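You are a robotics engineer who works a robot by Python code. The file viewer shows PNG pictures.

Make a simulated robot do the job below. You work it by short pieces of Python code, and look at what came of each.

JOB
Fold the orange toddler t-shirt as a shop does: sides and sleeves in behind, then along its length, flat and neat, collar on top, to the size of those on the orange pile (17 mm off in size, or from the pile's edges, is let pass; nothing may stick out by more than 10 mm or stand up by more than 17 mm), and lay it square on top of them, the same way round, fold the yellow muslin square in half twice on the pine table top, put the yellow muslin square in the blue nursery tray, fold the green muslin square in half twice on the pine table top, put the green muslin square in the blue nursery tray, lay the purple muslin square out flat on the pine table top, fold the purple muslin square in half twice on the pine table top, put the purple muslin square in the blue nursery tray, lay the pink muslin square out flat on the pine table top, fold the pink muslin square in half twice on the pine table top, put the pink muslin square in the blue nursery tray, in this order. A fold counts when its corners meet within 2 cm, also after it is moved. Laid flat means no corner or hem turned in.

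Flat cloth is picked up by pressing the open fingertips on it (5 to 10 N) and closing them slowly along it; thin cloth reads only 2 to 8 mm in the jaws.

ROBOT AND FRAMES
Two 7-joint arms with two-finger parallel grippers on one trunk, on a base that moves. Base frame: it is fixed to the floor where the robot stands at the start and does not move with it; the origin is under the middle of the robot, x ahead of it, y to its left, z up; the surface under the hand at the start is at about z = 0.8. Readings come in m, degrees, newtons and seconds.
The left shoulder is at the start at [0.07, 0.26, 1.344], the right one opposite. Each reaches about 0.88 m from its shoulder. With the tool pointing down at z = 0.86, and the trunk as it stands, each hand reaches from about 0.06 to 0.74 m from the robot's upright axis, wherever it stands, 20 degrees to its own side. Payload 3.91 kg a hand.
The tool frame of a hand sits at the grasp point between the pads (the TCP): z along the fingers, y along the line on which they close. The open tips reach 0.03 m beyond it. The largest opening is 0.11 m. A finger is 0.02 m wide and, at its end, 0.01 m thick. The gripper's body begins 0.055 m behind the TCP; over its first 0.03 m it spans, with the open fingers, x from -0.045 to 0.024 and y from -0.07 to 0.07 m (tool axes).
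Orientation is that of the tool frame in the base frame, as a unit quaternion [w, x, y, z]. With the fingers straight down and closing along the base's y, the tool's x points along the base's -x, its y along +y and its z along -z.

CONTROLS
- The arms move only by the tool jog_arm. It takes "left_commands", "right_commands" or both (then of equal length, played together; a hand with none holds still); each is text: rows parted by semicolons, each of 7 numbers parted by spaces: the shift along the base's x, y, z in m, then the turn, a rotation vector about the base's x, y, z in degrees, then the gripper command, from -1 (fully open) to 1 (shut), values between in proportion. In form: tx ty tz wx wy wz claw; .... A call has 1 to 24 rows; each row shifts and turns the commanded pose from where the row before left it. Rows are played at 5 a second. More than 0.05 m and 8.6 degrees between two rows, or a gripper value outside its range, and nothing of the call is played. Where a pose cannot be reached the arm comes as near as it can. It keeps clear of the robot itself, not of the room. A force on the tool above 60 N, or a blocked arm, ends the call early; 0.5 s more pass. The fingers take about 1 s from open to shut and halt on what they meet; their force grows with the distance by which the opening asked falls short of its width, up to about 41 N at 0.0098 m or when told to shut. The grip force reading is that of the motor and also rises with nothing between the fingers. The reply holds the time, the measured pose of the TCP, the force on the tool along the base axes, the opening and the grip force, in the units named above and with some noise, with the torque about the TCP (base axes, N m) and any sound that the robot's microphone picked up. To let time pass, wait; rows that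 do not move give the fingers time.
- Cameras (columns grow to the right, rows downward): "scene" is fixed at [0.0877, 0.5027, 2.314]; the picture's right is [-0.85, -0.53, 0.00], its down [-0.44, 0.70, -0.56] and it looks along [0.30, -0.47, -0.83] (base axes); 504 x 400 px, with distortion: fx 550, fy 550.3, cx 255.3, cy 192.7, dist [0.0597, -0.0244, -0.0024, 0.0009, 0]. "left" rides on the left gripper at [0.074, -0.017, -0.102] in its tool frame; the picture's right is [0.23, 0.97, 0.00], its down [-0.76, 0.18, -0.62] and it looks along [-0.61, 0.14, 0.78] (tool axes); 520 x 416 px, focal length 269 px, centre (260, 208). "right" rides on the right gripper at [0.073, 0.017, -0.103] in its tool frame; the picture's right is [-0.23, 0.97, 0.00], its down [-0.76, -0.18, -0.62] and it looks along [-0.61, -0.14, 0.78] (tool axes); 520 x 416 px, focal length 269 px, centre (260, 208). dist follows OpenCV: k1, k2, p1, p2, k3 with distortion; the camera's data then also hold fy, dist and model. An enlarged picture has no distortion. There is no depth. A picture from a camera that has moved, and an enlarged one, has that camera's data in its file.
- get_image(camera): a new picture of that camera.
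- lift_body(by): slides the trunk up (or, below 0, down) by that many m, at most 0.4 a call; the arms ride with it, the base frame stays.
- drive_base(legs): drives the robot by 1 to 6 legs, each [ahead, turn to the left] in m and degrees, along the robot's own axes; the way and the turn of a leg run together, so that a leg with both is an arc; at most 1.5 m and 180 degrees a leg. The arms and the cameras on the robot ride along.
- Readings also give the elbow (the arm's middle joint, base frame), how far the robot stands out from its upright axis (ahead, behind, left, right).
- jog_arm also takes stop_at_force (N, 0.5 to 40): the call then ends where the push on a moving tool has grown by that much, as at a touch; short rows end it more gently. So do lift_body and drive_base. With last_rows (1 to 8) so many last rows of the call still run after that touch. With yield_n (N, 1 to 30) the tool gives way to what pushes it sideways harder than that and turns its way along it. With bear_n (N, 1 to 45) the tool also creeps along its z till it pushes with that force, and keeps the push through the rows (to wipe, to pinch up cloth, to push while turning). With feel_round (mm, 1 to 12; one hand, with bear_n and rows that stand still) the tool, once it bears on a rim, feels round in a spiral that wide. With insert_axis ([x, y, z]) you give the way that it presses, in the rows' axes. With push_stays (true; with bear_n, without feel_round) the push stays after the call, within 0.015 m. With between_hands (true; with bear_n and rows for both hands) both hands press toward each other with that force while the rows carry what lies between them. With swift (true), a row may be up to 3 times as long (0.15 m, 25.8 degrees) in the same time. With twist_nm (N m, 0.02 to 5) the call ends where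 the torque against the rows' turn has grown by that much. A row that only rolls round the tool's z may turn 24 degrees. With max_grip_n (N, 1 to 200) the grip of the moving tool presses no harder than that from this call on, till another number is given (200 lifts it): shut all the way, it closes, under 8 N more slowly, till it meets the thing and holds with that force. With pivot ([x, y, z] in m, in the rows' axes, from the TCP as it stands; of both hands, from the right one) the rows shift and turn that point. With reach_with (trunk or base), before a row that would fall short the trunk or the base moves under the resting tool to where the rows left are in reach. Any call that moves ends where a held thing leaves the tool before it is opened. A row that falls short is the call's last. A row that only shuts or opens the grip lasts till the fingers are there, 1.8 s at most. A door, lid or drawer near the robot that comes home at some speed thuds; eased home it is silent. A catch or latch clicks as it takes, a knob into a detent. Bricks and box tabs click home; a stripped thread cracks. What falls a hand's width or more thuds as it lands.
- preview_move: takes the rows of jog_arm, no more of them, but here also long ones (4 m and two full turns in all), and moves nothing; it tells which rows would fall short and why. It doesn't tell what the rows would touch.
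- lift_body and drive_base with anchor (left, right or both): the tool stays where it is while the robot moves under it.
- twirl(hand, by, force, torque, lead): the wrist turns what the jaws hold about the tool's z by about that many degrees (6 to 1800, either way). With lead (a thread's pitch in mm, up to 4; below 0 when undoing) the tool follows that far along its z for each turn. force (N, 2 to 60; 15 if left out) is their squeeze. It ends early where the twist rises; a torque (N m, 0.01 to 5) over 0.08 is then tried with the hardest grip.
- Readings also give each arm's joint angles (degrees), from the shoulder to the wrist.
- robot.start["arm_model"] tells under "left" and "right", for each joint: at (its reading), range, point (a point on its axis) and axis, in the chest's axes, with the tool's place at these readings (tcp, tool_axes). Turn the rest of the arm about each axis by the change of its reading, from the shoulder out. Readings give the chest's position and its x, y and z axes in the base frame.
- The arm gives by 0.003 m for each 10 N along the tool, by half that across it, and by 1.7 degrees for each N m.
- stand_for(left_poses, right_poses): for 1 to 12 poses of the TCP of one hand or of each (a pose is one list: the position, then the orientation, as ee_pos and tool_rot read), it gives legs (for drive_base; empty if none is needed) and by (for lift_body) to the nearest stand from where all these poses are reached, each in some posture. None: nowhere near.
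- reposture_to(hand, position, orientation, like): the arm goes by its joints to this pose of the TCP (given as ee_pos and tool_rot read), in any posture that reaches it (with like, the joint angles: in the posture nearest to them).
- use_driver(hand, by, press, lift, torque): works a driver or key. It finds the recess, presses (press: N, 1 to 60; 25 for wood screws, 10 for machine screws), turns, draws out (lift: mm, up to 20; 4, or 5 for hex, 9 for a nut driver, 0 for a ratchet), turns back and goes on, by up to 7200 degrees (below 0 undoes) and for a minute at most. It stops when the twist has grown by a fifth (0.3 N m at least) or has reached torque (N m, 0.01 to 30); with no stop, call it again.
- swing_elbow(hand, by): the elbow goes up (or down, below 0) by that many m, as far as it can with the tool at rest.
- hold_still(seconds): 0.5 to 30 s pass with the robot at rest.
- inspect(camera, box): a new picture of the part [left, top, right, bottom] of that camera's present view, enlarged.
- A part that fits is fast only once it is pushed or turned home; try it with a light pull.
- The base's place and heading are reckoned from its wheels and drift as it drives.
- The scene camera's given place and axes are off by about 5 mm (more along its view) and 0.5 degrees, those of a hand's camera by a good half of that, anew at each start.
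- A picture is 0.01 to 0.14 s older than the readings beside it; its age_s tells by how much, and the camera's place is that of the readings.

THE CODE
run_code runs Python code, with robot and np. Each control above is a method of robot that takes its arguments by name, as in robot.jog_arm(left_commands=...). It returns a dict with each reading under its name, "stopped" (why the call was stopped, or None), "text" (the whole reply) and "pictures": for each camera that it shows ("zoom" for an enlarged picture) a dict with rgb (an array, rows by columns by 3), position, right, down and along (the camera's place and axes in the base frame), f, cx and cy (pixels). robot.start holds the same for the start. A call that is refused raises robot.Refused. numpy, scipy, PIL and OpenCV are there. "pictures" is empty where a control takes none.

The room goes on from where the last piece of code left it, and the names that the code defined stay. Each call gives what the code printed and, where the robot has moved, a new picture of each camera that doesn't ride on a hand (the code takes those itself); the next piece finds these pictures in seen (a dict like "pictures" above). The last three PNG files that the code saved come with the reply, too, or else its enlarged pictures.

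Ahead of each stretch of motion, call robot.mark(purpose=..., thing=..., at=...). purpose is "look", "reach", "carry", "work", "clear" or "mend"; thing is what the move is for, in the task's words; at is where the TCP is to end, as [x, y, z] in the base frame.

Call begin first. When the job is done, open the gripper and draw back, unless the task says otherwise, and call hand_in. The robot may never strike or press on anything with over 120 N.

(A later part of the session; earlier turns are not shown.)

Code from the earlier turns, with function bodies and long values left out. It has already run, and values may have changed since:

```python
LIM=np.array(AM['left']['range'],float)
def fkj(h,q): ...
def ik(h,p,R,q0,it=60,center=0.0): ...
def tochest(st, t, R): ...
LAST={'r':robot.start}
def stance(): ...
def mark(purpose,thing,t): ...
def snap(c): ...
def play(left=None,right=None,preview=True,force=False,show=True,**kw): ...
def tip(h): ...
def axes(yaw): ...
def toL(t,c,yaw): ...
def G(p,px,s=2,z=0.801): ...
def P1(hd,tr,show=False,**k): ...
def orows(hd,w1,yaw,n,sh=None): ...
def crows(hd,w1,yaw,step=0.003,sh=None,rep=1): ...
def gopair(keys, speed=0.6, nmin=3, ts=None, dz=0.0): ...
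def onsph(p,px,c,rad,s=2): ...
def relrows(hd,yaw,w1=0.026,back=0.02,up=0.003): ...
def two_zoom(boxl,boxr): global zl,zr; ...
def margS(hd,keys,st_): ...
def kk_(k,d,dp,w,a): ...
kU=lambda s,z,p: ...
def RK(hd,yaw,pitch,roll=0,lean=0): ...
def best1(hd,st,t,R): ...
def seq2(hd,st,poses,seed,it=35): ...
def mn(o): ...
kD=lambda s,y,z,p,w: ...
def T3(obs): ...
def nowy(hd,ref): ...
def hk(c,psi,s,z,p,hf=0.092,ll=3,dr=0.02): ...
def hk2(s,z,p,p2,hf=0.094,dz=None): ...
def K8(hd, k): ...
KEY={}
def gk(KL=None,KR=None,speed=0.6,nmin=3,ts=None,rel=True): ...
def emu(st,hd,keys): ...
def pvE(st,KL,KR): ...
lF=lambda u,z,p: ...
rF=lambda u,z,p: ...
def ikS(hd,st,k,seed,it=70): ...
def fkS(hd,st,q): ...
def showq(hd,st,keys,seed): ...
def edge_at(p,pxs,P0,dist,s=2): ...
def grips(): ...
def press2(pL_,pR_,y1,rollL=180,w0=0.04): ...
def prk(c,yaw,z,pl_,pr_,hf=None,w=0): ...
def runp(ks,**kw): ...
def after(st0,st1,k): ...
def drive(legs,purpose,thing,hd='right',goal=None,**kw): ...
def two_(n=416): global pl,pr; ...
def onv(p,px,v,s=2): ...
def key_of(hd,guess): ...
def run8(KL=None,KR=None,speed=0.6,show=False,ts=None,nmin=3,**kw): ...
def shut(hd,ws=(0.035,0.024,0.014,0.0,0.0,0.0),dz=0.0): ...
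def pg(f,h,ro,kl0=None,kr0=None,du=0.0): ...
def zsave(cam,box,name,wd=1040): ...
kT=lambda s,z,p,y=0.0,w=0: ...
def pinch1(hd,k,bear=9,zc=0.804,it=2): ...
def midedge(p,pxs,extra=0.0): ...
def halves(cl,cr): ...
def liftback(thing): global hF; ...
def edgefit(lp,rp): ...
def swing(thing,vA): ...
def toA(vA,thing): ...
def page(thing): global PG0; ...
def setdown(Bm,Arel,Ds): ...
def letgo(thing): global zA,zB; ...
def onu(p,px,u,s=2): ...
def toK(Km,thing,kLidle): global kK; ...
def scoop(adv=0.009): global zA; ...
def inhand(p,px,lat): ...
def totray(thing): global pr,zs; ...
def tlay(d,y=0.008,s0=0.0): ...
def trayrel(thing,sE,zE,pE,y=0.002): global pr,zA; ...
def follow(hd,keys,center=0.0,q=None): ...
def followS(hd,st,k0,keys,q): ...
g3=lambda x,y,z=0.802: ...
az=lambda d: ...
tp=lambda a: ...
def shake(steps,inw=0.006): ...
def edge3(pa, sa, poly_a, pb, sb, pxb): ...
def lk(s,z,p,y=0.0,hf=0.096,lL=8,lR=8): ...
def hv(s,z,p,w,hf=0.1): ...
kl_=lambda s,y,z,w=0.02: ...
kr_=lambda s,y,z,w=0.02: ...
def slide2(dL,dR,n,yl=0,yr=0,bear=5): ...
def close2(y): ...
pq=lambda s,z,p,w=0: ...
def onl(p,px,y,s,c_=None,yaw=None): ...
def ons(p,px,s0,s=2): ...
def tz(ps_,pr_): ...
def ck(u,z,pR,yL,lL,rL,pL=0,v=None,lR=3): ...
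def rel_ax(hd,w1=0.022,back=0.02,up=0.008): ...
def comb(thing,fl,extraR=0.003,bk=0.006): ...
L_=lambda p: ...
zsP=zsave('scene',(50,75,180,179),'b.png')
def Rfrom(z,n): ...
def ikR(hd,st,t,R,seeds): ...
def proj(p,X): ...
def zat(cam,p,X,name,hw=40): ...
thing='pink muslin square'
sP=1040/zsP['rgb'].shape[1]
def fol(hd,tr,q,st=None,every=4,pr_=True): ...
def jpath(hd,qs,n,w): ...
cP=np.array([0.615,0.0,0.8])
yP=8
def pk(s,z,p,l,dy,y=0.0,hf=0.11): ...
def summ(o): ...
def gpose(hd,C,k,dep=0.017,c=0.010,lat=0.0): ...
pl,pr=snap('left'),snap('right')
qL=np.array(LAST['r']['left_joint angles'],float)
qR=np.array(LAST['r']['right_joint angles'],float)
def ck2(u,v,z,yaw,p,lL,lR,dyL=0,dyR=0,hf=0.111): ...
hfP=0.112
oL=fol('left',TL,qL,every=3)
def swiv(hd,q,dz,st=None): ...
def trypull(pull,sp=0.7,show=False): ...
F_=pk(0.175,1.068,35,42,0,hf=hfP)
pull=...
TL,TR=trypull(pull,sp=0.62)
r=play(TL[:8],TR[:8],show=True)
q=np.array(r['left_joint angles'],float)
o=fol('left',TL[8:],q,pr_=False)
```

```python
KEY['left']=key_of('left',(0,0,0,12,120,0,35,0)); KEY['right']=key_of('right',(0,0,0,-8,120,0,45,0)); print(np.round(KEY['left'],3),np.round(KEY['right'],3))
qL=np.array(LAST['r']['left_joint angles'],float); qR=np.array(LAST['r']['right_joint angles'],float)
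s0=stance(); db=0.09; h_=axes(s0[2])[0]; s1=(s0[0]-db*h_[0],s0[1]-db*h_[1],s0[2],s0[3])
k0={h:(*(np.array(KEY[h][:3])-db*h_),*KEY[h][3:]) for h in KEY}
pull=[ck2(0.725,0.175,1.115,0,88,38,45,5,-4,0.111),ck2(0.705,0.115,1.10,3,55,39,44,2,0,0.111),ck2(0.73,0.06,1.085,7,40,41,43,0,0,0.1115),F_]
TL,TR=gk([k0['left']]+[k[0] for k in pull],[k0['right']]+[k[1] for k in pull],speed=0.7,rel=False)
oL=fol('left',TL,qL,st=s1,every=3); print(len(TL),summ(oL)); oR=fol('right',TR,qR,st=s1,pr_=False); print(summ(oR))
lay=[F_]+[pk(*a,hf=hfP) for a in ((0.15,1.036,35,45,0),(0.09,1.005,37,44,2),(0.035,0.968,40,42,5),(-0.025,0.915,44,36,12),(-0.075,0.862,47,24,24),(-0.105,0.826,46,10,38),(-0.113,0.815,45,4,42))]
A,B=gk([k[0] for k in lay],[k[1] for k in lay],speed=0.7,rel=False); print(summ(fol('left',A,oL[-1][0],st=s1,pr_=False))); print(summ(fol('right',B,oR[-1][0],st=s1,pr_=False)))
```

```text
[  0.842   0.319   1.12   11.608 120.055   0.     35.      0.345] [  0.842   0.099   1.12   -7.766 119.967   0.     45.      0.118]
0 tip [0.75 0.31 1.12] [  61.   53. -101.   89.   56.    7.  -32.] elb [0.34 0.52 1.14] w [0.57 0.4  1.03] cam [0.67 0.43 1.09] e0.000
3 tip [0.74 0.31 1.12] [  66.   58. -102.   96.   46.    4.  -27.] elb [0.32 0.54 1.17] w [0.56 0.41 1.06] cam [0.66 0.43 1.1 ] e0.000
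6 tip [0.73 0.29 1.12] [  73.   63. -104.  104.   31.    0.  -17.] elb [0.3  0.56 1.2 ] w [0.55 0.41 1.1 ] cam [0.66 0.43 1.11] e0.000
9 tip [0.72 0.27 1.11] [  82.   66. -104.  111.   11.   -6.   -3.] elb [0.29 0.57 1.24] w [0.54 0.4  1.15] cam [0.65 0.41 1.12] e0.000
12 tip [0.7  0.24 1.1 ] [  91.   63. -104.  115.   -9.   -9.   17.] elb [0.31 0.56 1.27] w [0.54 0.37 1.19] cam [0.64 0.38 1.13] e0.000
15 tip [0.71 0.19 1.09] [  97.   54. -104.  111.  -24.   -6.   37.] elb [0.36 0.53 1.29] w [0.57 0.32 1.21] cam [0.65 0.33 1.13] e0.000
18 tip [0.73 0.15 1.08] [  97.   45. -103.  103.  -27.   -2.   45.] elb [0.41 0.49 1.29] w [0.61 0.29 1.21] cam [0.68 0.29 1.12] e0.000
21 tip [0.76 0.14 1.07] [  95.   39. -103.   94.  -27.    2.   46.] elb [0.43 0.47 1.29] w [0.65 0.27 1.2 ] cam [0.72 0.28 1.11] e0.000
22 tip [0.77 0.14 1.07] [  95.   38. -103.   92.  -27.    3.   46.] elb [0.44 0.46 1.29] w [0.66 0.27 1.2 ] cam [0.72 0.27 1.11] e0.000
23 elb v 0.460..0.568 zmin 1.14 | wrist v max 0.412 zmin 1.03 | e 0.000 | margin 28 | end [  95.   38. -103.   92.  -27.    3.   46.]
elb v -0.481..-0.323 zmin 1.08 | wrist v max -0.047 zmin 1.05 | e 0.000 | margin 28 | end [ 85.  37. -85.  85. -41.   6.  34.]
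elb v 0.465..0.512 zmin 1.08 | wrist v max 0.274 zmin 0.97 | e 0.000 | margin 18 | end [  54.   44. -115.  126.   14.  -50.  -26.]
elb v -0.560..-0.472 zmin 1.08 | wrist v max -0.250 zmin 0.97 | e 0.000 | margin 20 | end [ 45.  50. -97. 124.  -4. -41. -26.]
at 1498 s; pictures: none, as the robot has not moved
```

```python
db=0.10; s1=(s0[0]-db*h_[0],s0[1]-db*h_[1],s0[2],s0[3])
k0={h:(*(np.array(KEY[h][:3])-db*h_),*KEY[h][3:]) for h in KEY}
pull=[ck2(0.733,0.135,1.105,0,86,36,45,6,-4,0.111),ck2(0.725,0.068,1.092,3,55,38,44,3,0,0.111),ck2(0.75,0.035,1.08,7,40,41,43,0,0,0.1115),F_]
TL,TR=gk([k0['left']]+[k[0] for k in pull],[k0['right']]+[k[1] for k in pull],speed=0.75,rel=False)
oL=fol('left',TL,qL,st=s1,pr_=False); print(len(TL),summ(oL)); oR=fol('right',TR,qR,st=s1,pr_=False); print(summ(oR))
if max(x[2][3][1] for x in oL)<0.546:
    r=drive([[-db,0.0]],'carry',thing,goal=s1)
    print(grips())
    if not r.get('stopped'):
        r=runp(pull,speed=0.75,show=True); print(grips())
    two_(416); zs=zsave('scene',(90,70,290,230),'b.png')
```

```text
20 elb v 0.454..0.546 zmin 1.14 | wrist v max 0.399 zmin 1.03 | e 0.000 | margin 28 | end [  95.   37. -103.   90.  -28.    4.   45.]
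elb v -0.494..-0.326 zmin 1.08 | wrist v max -0.051 zmin 1.05 | e 0.000 | margin 29 | end [ 88.  36. -90.  83. -37.   9.  35.]
t=1500.0 stance [ 0.093 -0.048  5.681  1.268]
  l p [0.718 0.322 1.107] z [ 0.81 -0.42  0.41] x [0.32 0.9  0.29] w 0.0017 g 41.1 F [ 1.4  0.2 -0.9] q [  60   52 -100   88   58    7  -33] elb [0.33 0.52 1.14]
  r p [0.721 0.071 1.109] z [0.7  0.62 0.35] x [ 0.51 -0.78  0.35] w 0.0017 g 40.6 F [ 0.   0.2 -0.3] q [ 60  13 -99  88  56 -19 -64] elb [ 0.51 -0.32  1.08]
None
{'left': (0.0017, 41.1), 'right': (0.0017, 40.6)}
t=1504.6 stance [ 0.092 -0.048  5.681  1.268]
  l p [0.756 0.153 1.086] z [ 0.52 -0.6  -0.61] x [ 0.28  0.79 -0.55] w 0.0017 g 40.8 F [ 1.4  0.2 -0.5] q [  94   37 -102   90  -28    4   45] elb [0.43 0.45 1.28]
  r p [ 0.793 -0.109  1.087] z [ 0.33  0.72 -0.61] x [ 0.49 -0.68 -0.54] w 0.0017 g 40.4 F [-0.4  0.5  0.2] q [ 88  36 -90  83 -37   9  34] elb [ 0.53 -0.46  1.25]
{'left': (0.0017, 40.8), 'right': (0.0017, 40.4)}
at 1505 s; pictures: scene, a.png, c.png, b.png
```

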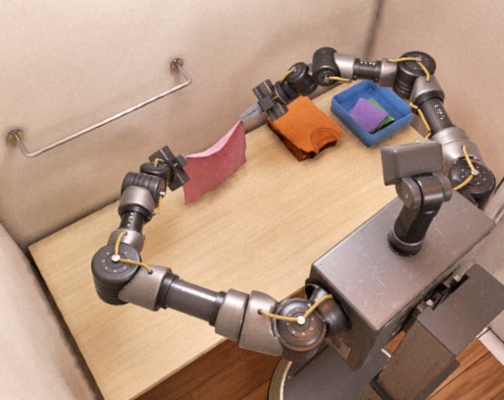

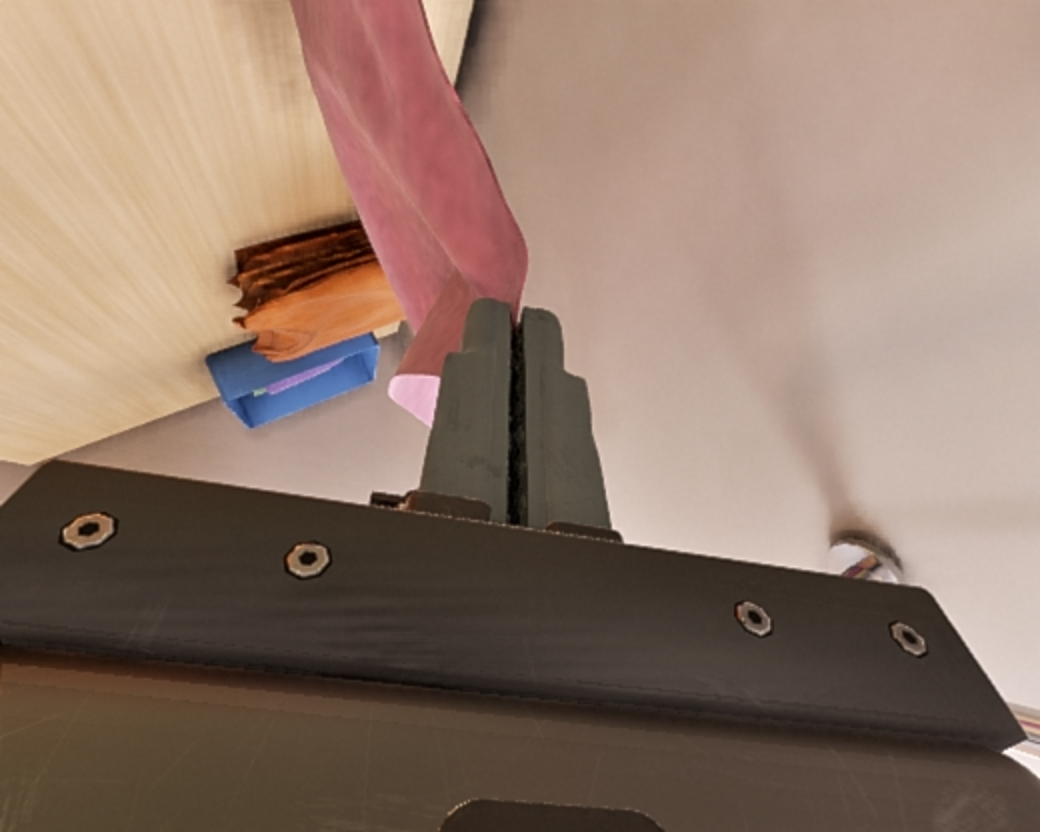

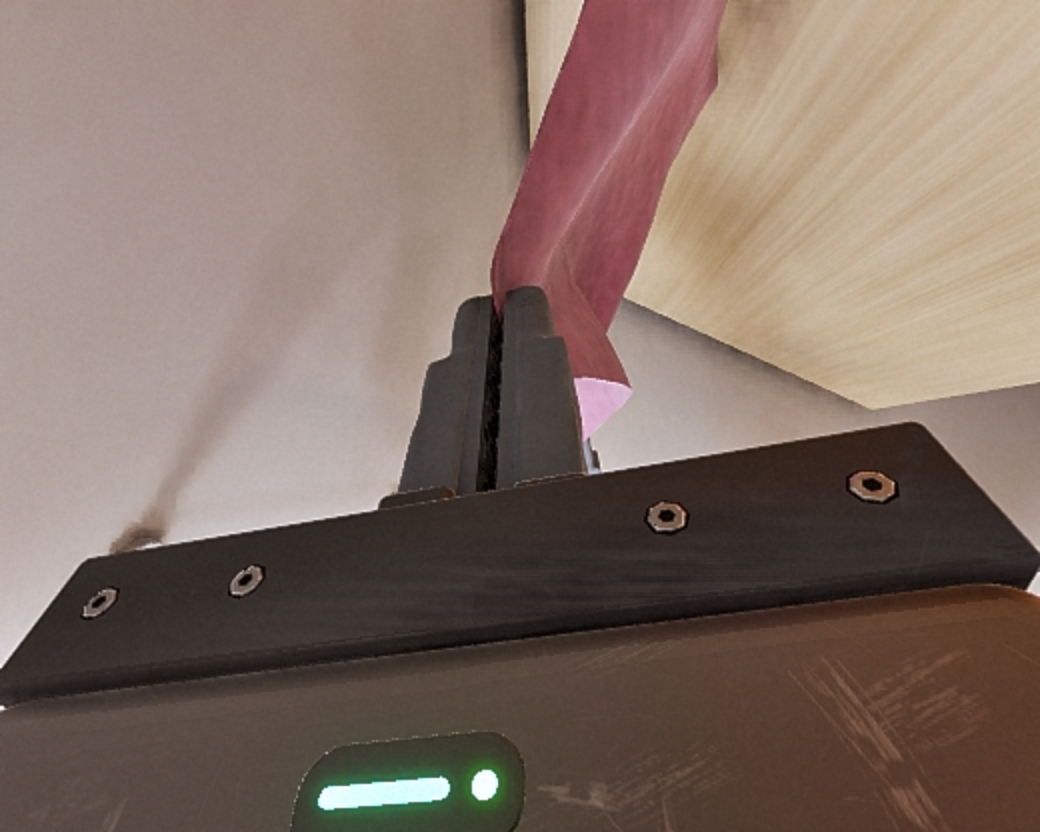

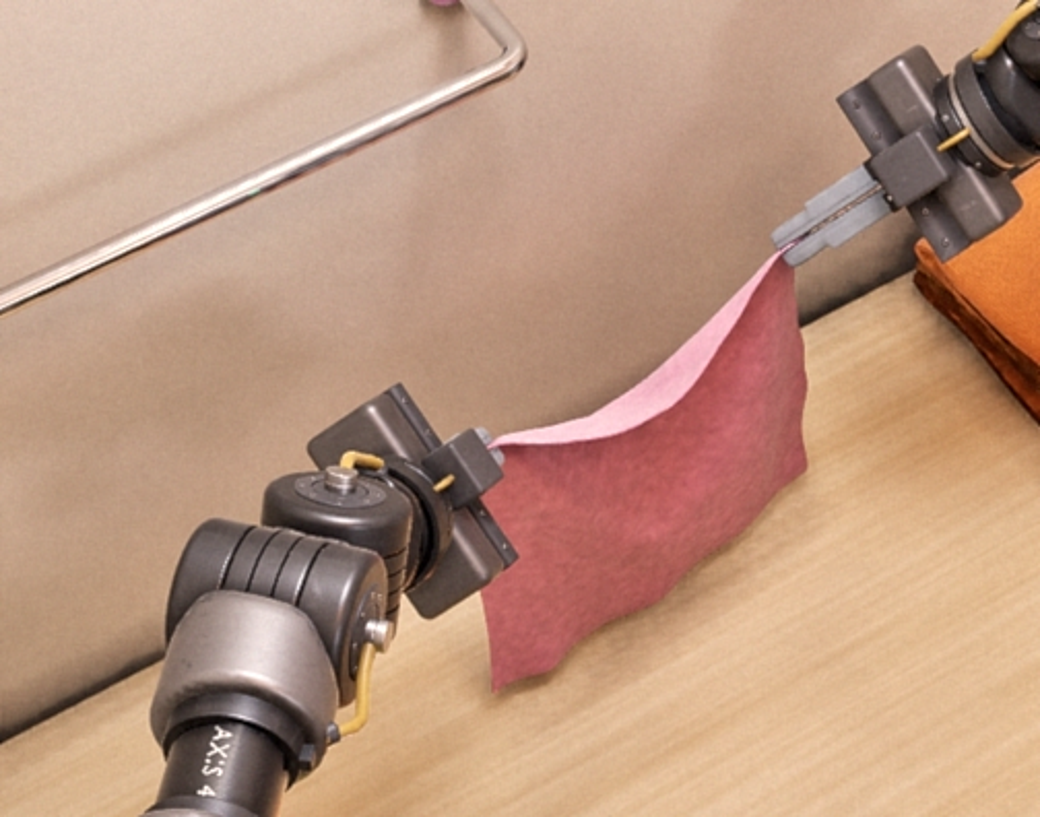

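```python
zs=zsave('scene',(170,105,270,210),'b.png',wd=900); ss=900/zs['rgb'].shape[1]
zs0=zsave('scene',(90,70,290,230),'a.png'); s0_=1040/zs0['rgb'].shape[1]
LP=lambda p: np.round(toL(p,cP,yP),3)
print(LP(tip('left')),LP(tip('right')))
X,e=T3([(zs0,(494,692),s0_),(pr,(717,82),2)]); print('left low corner',LP(X),e)
for z in (0.81,0.82,0.83): print(z,[LP(G(zs0,x,s0_,z)) for x in ((494,692),(550,670),(660,600),(740,535),(806,466))])
X,e=T3([(pl,(389,385),2),(pr,(632,387),2)]); print('top apex',LP(X),e)
```

```text
[0.174 0.112 1.068] [ 0.174 -0.112  1.068]
left low corner [0.194 0.114 0.798] [0.005 0.005]
0.81 [array([0.193, 0.119, 0.81 ]), array([0.182, 0.082, 0.81 ]), array([ 0.176, -0.005,  0.81 ]), array([ 0.181, -0.077,  0.81 ]), array([ 0.194, -0.147,  0.81 ])]
0.82 [array([0.187, 0.122, 0.82 ]), array([0.176, 0.085, 0.82 ]), array([ 0.171, -0.001,  0.82 ]), array([ 0.175, -0.073,  0.82 ]), array([ 0.188, -0.142,  0.82 ])]
0.83 [array([0.181, 0.125, 0.83 ]), array([0.17 , 0.089, 0.83 ]), array([0.165, 0.003, 0.83 ]), array([ 0.17 , -0.068,  0.83 ]), array([ 0.183, -0.137,  0.83 ])]
top apex [0.143 0.013 1.045] [0.001 0.001]
at 1507 s; pictures: b.png, a.png
```

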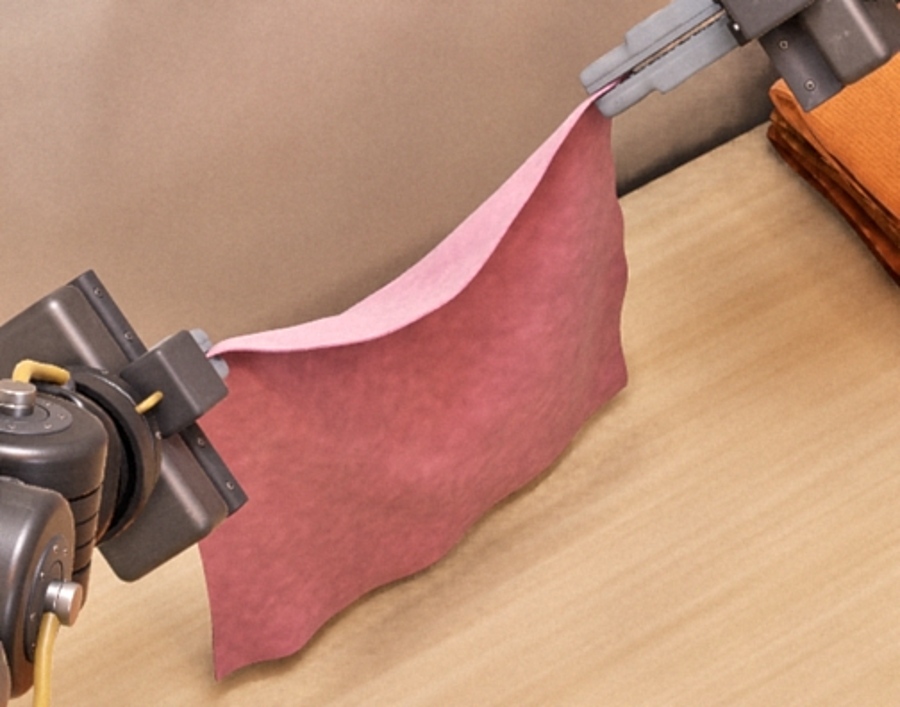

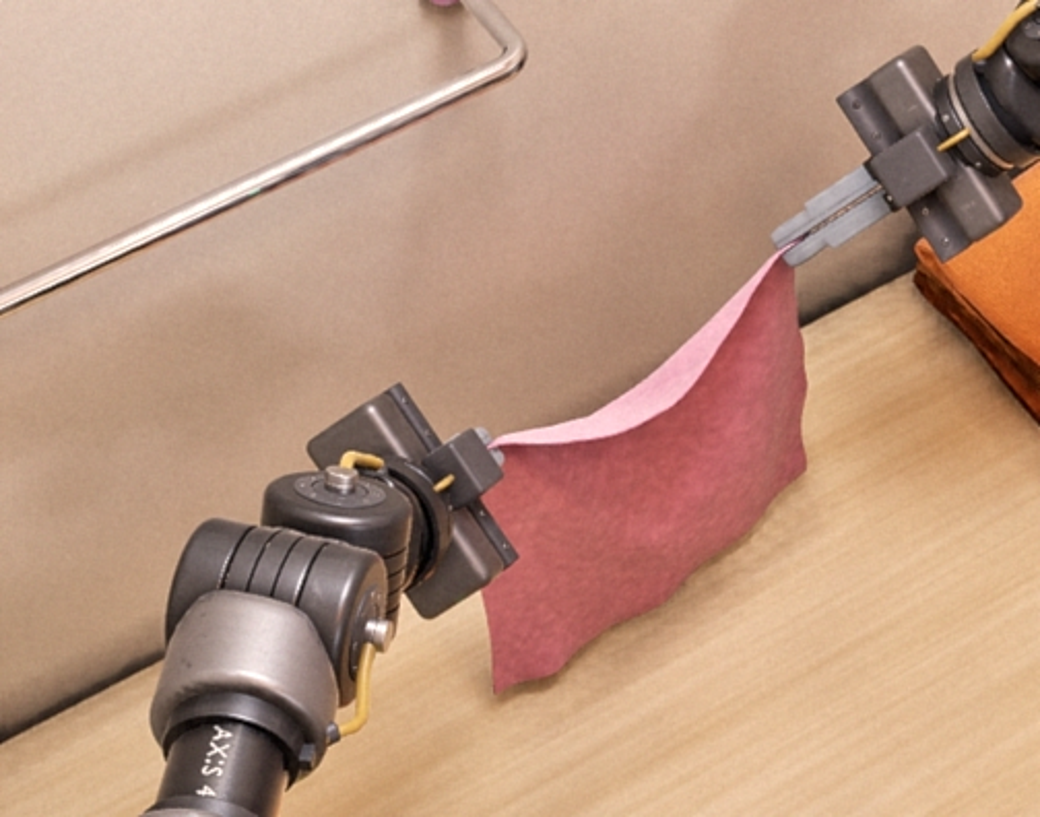

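```python
pl,pr=snap('left'),snap('right')
zl=zsave('left',(110,0,230,96),'a.png'); zr=zsave('right',(290,0,410,96),'c.png')
print([onu(zsP,x,0.866,sP).round(3) for x in ((145,466),(840,146))])
for z in (0.80,0.81,0.82,0.83):
    a=G(zs0,(494,692),s0_,z); b=G(zs0,(806,466),s0_,z); print(z,proj(pr,a).round(0),proj(pl,b).round(0))
zs=zsave('scene',(178,180,218,212),'b.png')
```

```text
[array([0.866, 0.384, 1.251]), array([0.866, 0.134, 1.25 ])]
0.8 [350.  42.] [170.  62.]
0.81 [351.  51.] [169.  66.]
0.82 [352.  60.] [168.  71.]
0.83 [352.  68.] [166.  75.]
at 1507 s; pictures: a.png, c.png, b.png
```

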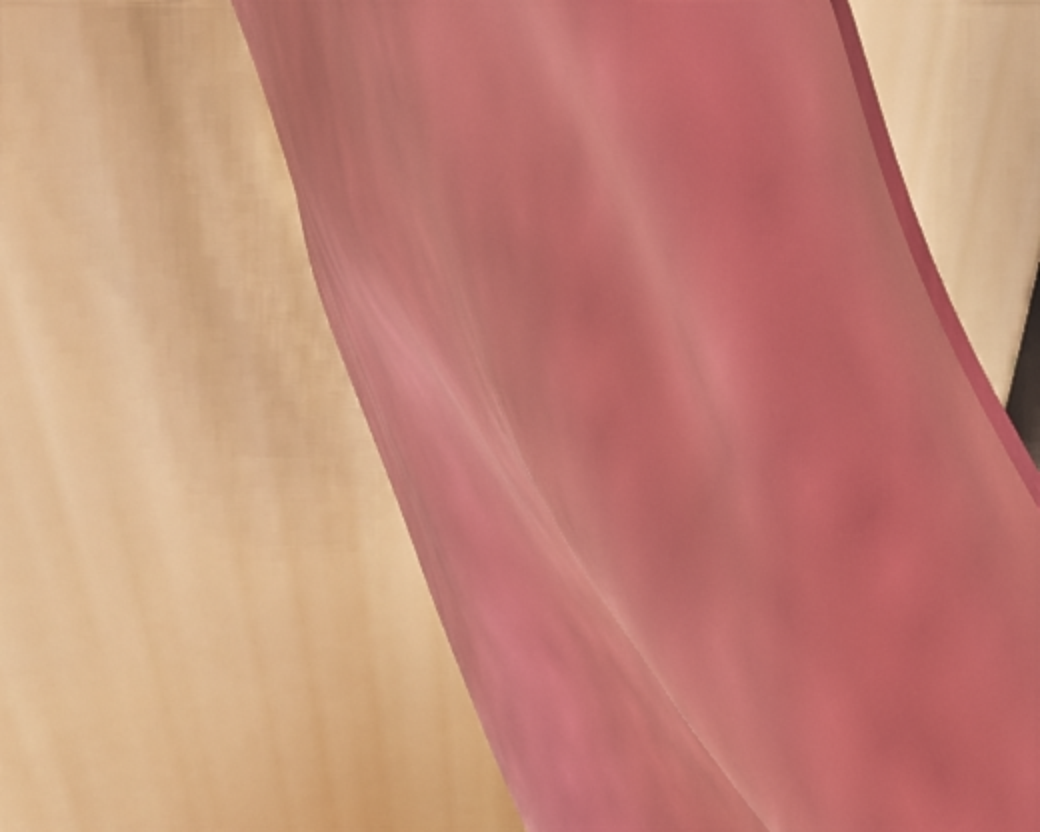

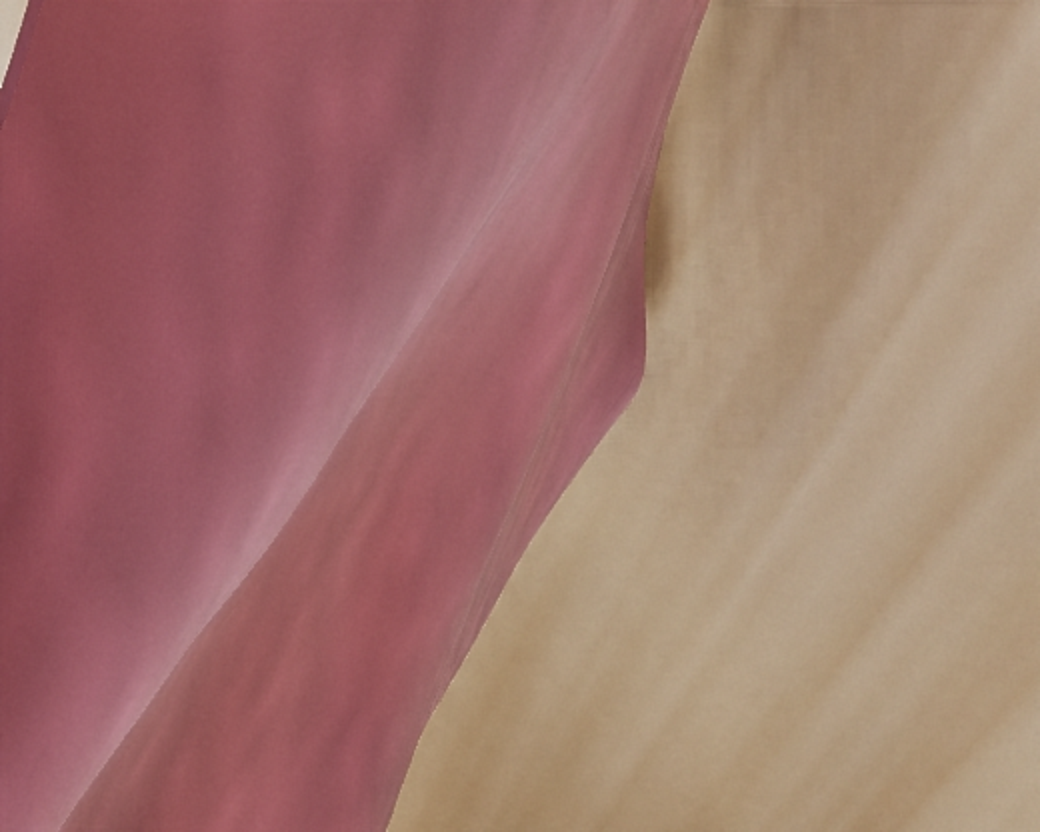

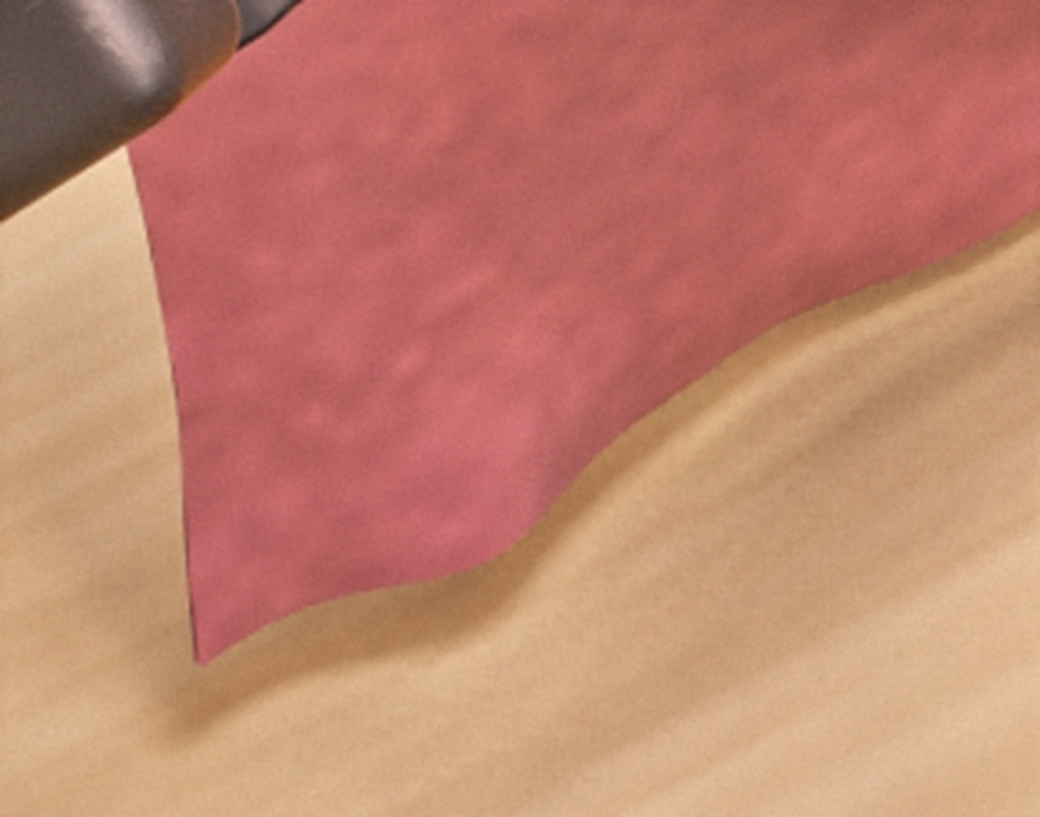

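```python
hfP=0.1175
lay1=[pk(0.14,1.066,35,43,0,hf=0.116),pk(0.095,1.05,36,44,1,hf=hfP),pk(0.04,1.018,38,44,2,hf=hfP)]
mark('work',thing,K8('left',pk(-0.152,0.815,45,4,42,hf=hfP)[0])[0])
r=runp(lay1,speed=0.65,show=True); print(grips())
two_(416); zs=zsave('scene',(160,105,290,235),'b.png',wd=900)
```

```text
t=1508.2 stance [ 0.092 -0.048  5.686  1.269]
  l p [0.622 0.141 1.036] z [ 0.51 -0.65 -0.57] x [ 0.35  0.76 -0.55] w 0.0017 g 40.7 F [ 1.7  0.1 -0.6] q [  87   50 -104  118  -20  -13   39] elb [0.38 0.51 1.25]
  r p [ 0.661 -0.134  1.035] z [ 0.31  0.76 -0.57] x [ 0.54 -0.64 -0.55] w 0.0017 g 40.4 F [-0.3  0.3  0. ] q [ 79  50 -91 113 -28  -6  33] elb [ 0.47 -0.54  1.22]
{'left': (0.0017, 40.7), 'right': (0.0017, 40.4)}
at 1509 s; pictures: scene, a.png, c.png, b.png
```

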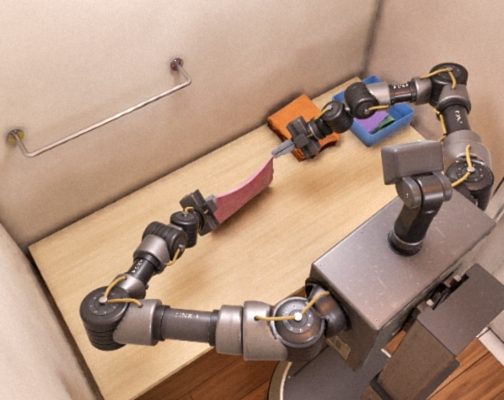

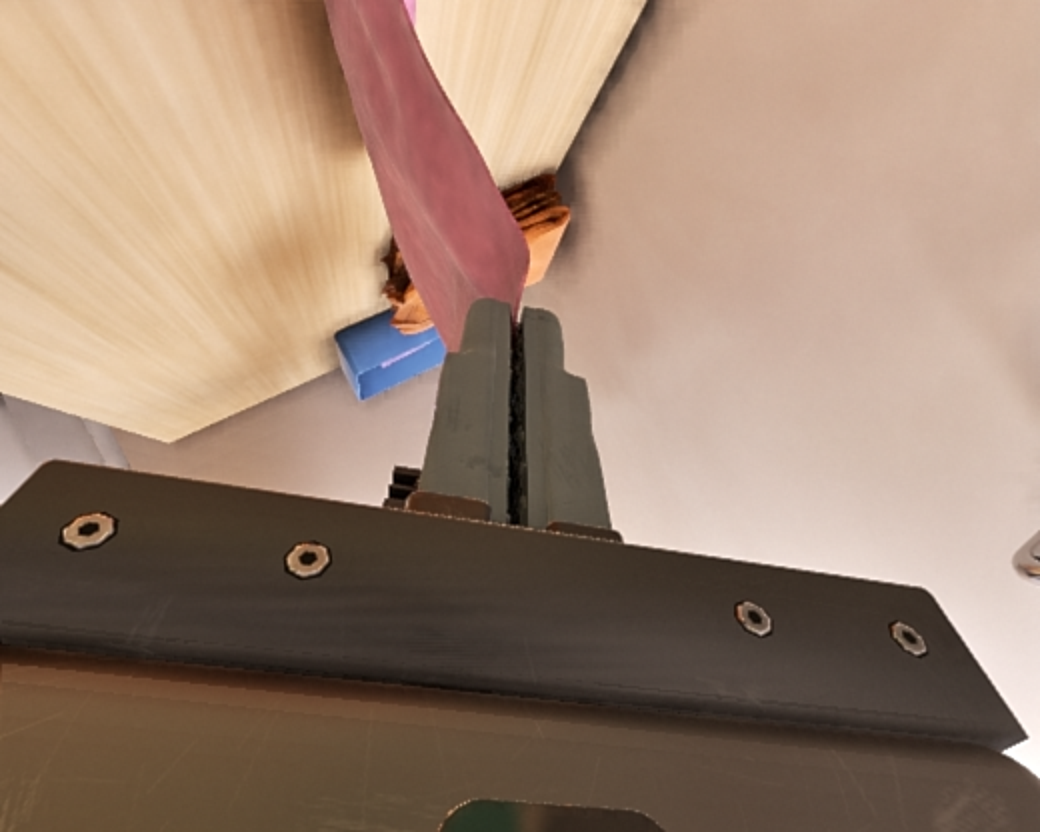

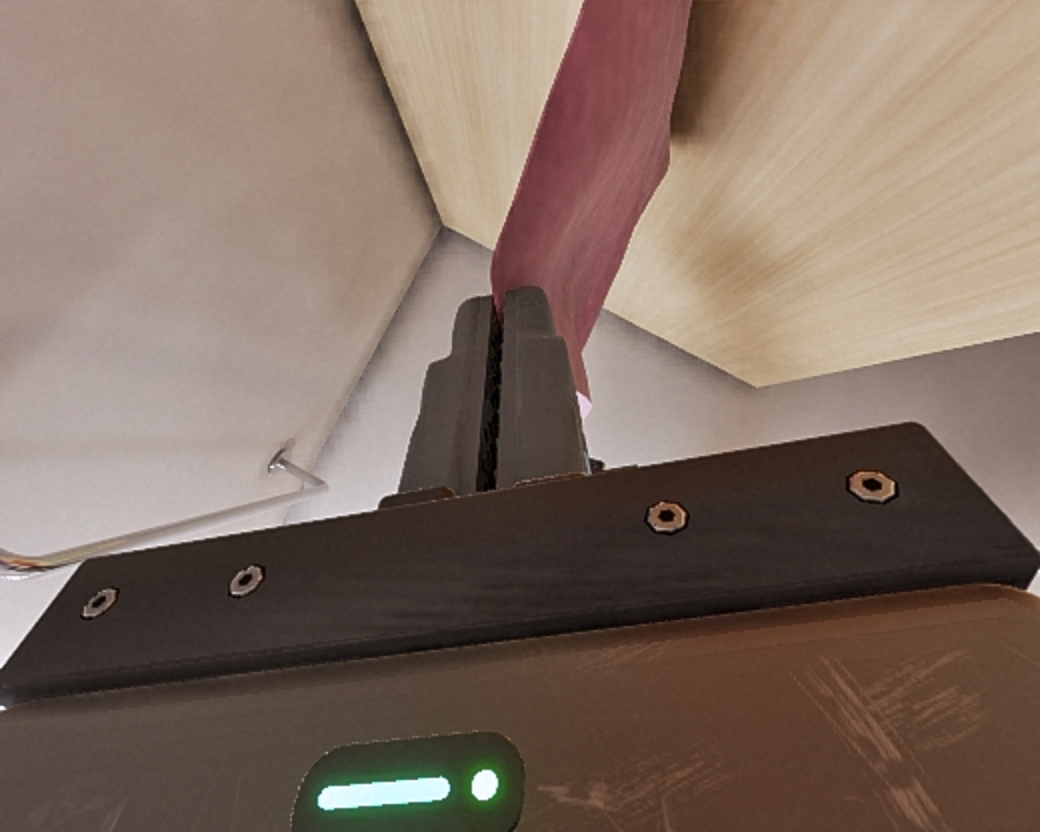

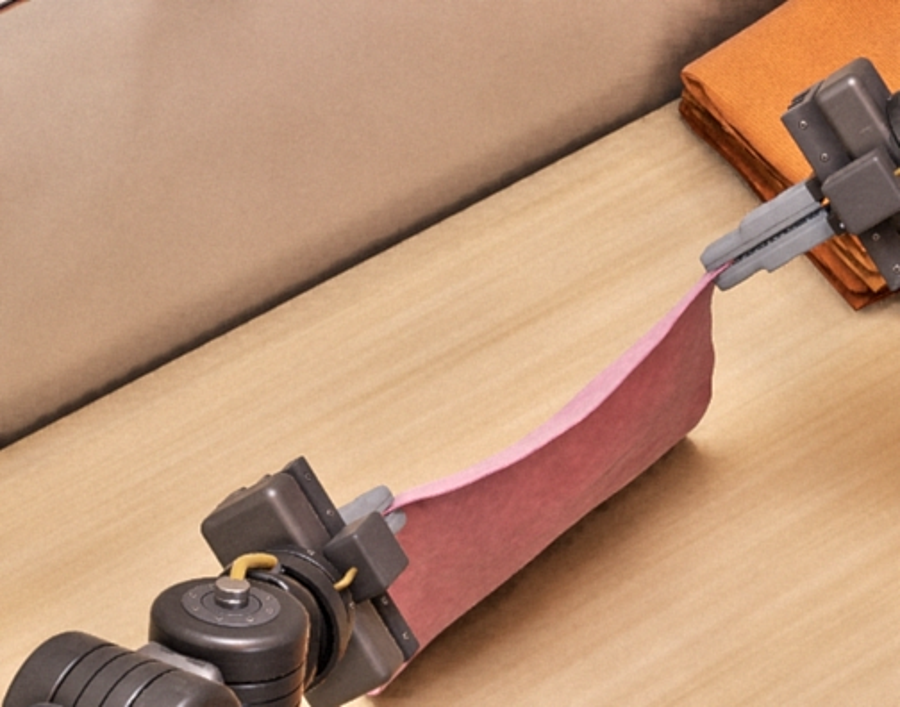

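```python
lay2=[pk(-0.012,0.97,41,42,5,hf=0.118),pk(-0.066,0.915,44,36,12,hf=0.118),pk(-0.114,0.865,47,24,24,hf=0.1175),pk(-0.14,0.83,46,10,37,hf=0.117),pk(-0.15,0.816,45,4,42,hf=0.1165)]
qL=np.array(LAST['r']['left_joint angles'],float); qR=np.array(LAST['r']['right_joint angles'],float)
TL,TR=gk([KEY['left']]+[k[0] for k in lay2],[KEY['right']]+[k[1] for k in lay2],speed=0.55); oL=fol('left',TL,qL,pr_=False); oR=fol('right',TR,qR,pr_=False); print(len(TL),summ(oL)); print(summ(oR))
for hd,k in zip(('left','right'),lay2[-1]):
    p,R,_=K8(hd,k); print(hd,'body low',min((p+R@[x,y,-0.055])[2] for x in (-0.045,0.024) for y in (-0.07,0.07)).round(3))
if max(x[2][3][1] for x in oL)<0.55 and min(x[2][3][1] for x in oR)>-0.625:
    r=runp(lay2,speed=0.55,show=True); print(grips())
    two_(416); zs=zsave('scene',(170,140,320,280),'b.png',wd=900)
```

```text
15 elb v 0.487..0.522 zmin 1.06 | wrist v max 0.263 zmin 0.97 | e 0.000 | margin 14 | end [  46.   46. -112.  129.   19.  -51.  -36.]
elb v -0.573..-0.547 zmin 1.08 | wrist v max -0.265 zmin 0.97 | e 0.000 | margin 16 | end [  44.   51. -102.  128.    4.  -43.  -31.]
left body low 0.825
right body low 0.825
t=1512.8 stance [ 0.092 -0.048  5.686  1.268]
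  l p [0.434 0.108 0.837] z [ 0.55 -0.46 -0.7 ] x [ 0.6   0.8  -0.06] w 0.0017 g 40.8 F [ 1.6  0.4 -0.3] q [  46   46 -112  129   19  -51  -36] elb [0.31 0.49 1.06]
  r p [ 0.47  -0.154  0.838] z [ 0.4   0.58 -0.7 ] x [ 0.79 -0.61 -0.05] w 0.0017 g 41.1 F [-0.4  0.2  0.2] q [  44   51 -102  128    4  -43  -31] elb [ 0.39 -0.56  1.08]
{'left': (0.0017, 40.8), 'right': (0.0017, 41.1)}
at 1513 s; pictures: scene, a.png, c.png, b.png
```

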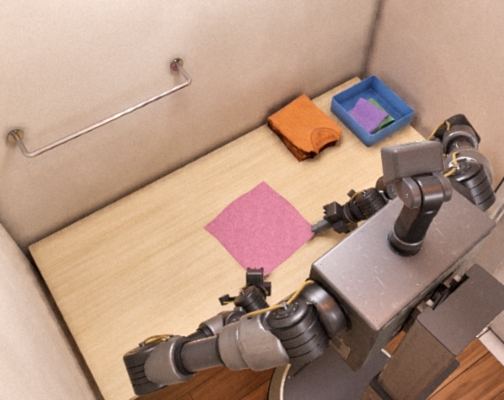

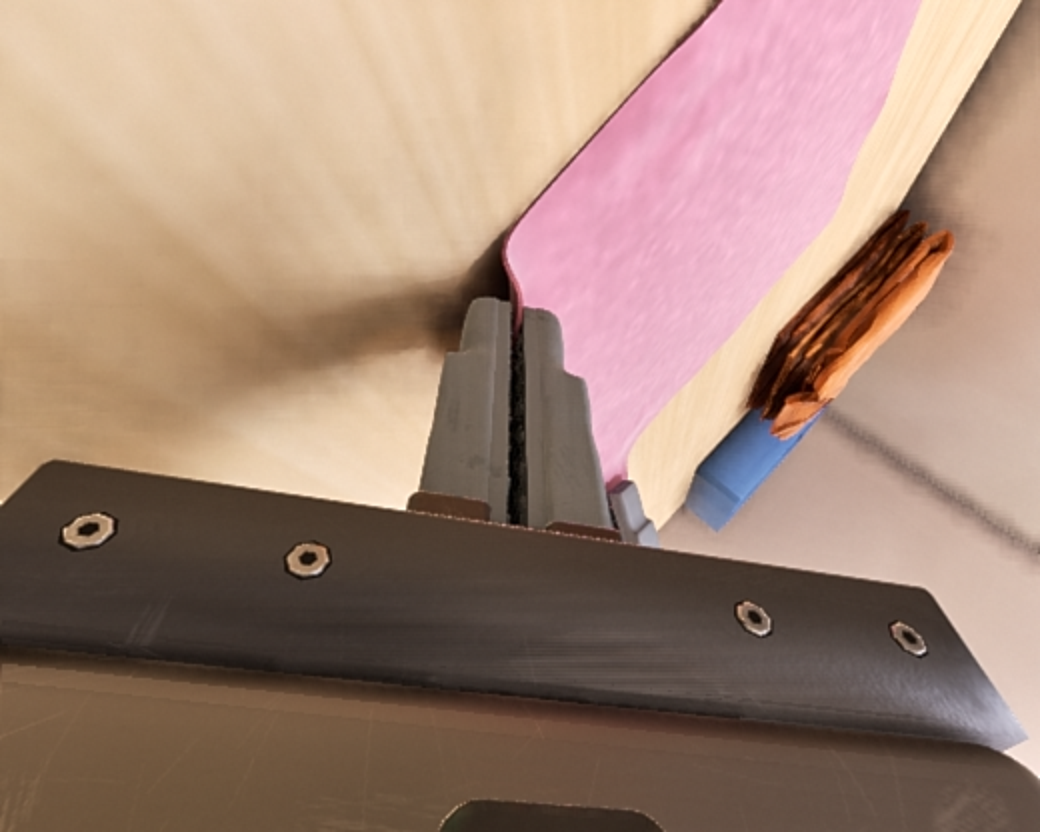

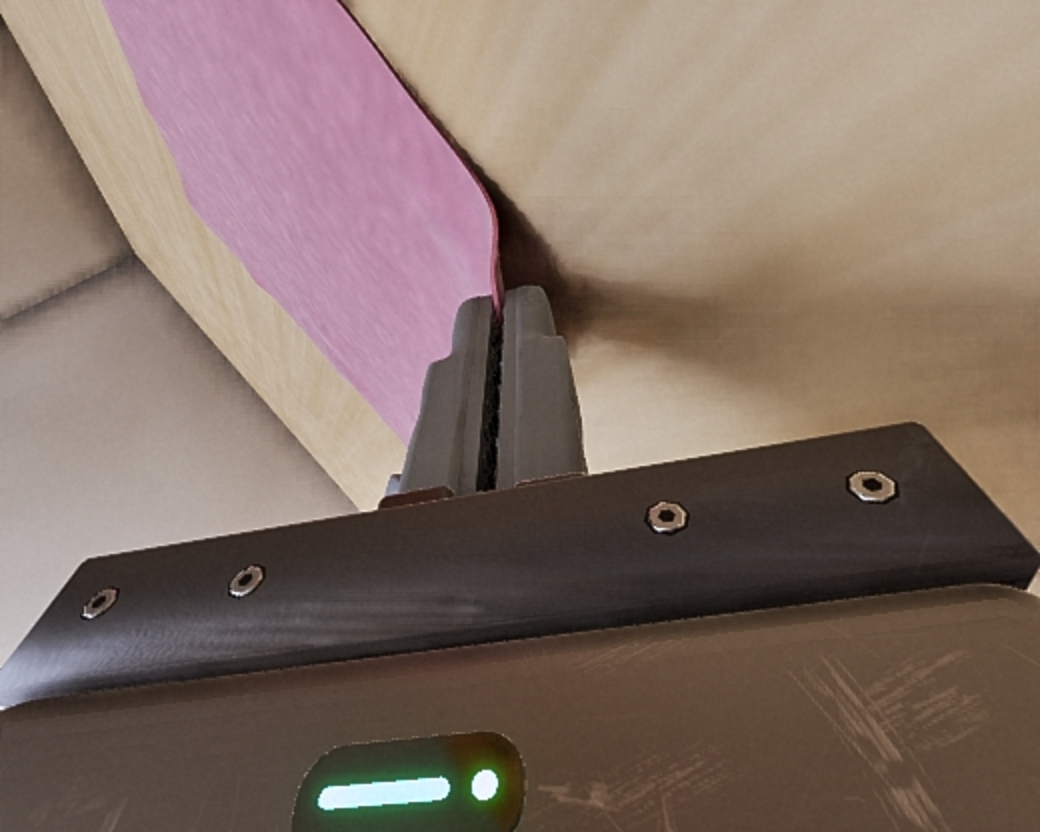

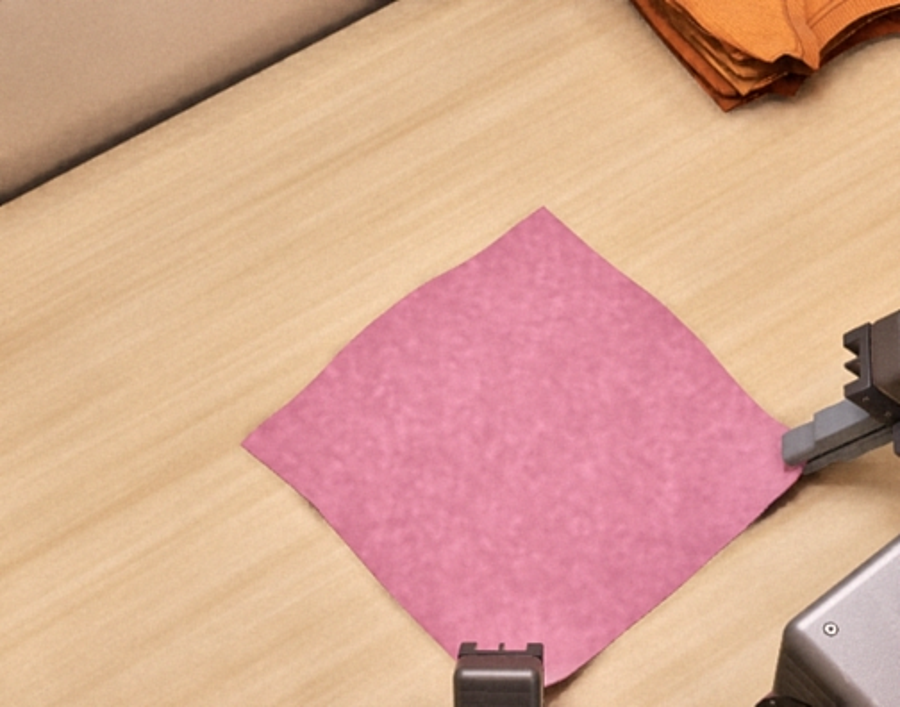

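```python
ss=900/zs['rgb'].shape[1]
Cf=[G(zs,x,ss) for x in ((241,444),(544,207))]; print(Cf,np.linalg.norm(Cf[0]-Cf[1]),LP(Cf[0]),LP(Cf[1]))
mark('clear',thing,np.array([0.44,0.12,0.90]))
L,R_=rel_ax('left',w1=0.02,back=0.022,up=0.006),rel_ax('right',w1=0.02,back=0.022,up=0.006)
play(L,R_,show=False)
for h in KEY: KEY[h]=(*tip(h),*KEY[h][3:5],0.02,*KEY[h][6:])
zl=zsave('left',(190,70,330,182),'a.png'); zr=zsave('right',(180,60,320,172),'c.png'); zs=zsave('scene',(190,165,330,290),'b.png',wd=900)
```

```text
[array([0.689, 0.136, 0.801]), array([ 0.732, -0.126,  0.801])] 0.2651707086747017 [0.092 0.124 0.801] [ 0.099 -0.141  0.801]
at 1514 s; pictures: scene, a.png, c.png, b.png
```

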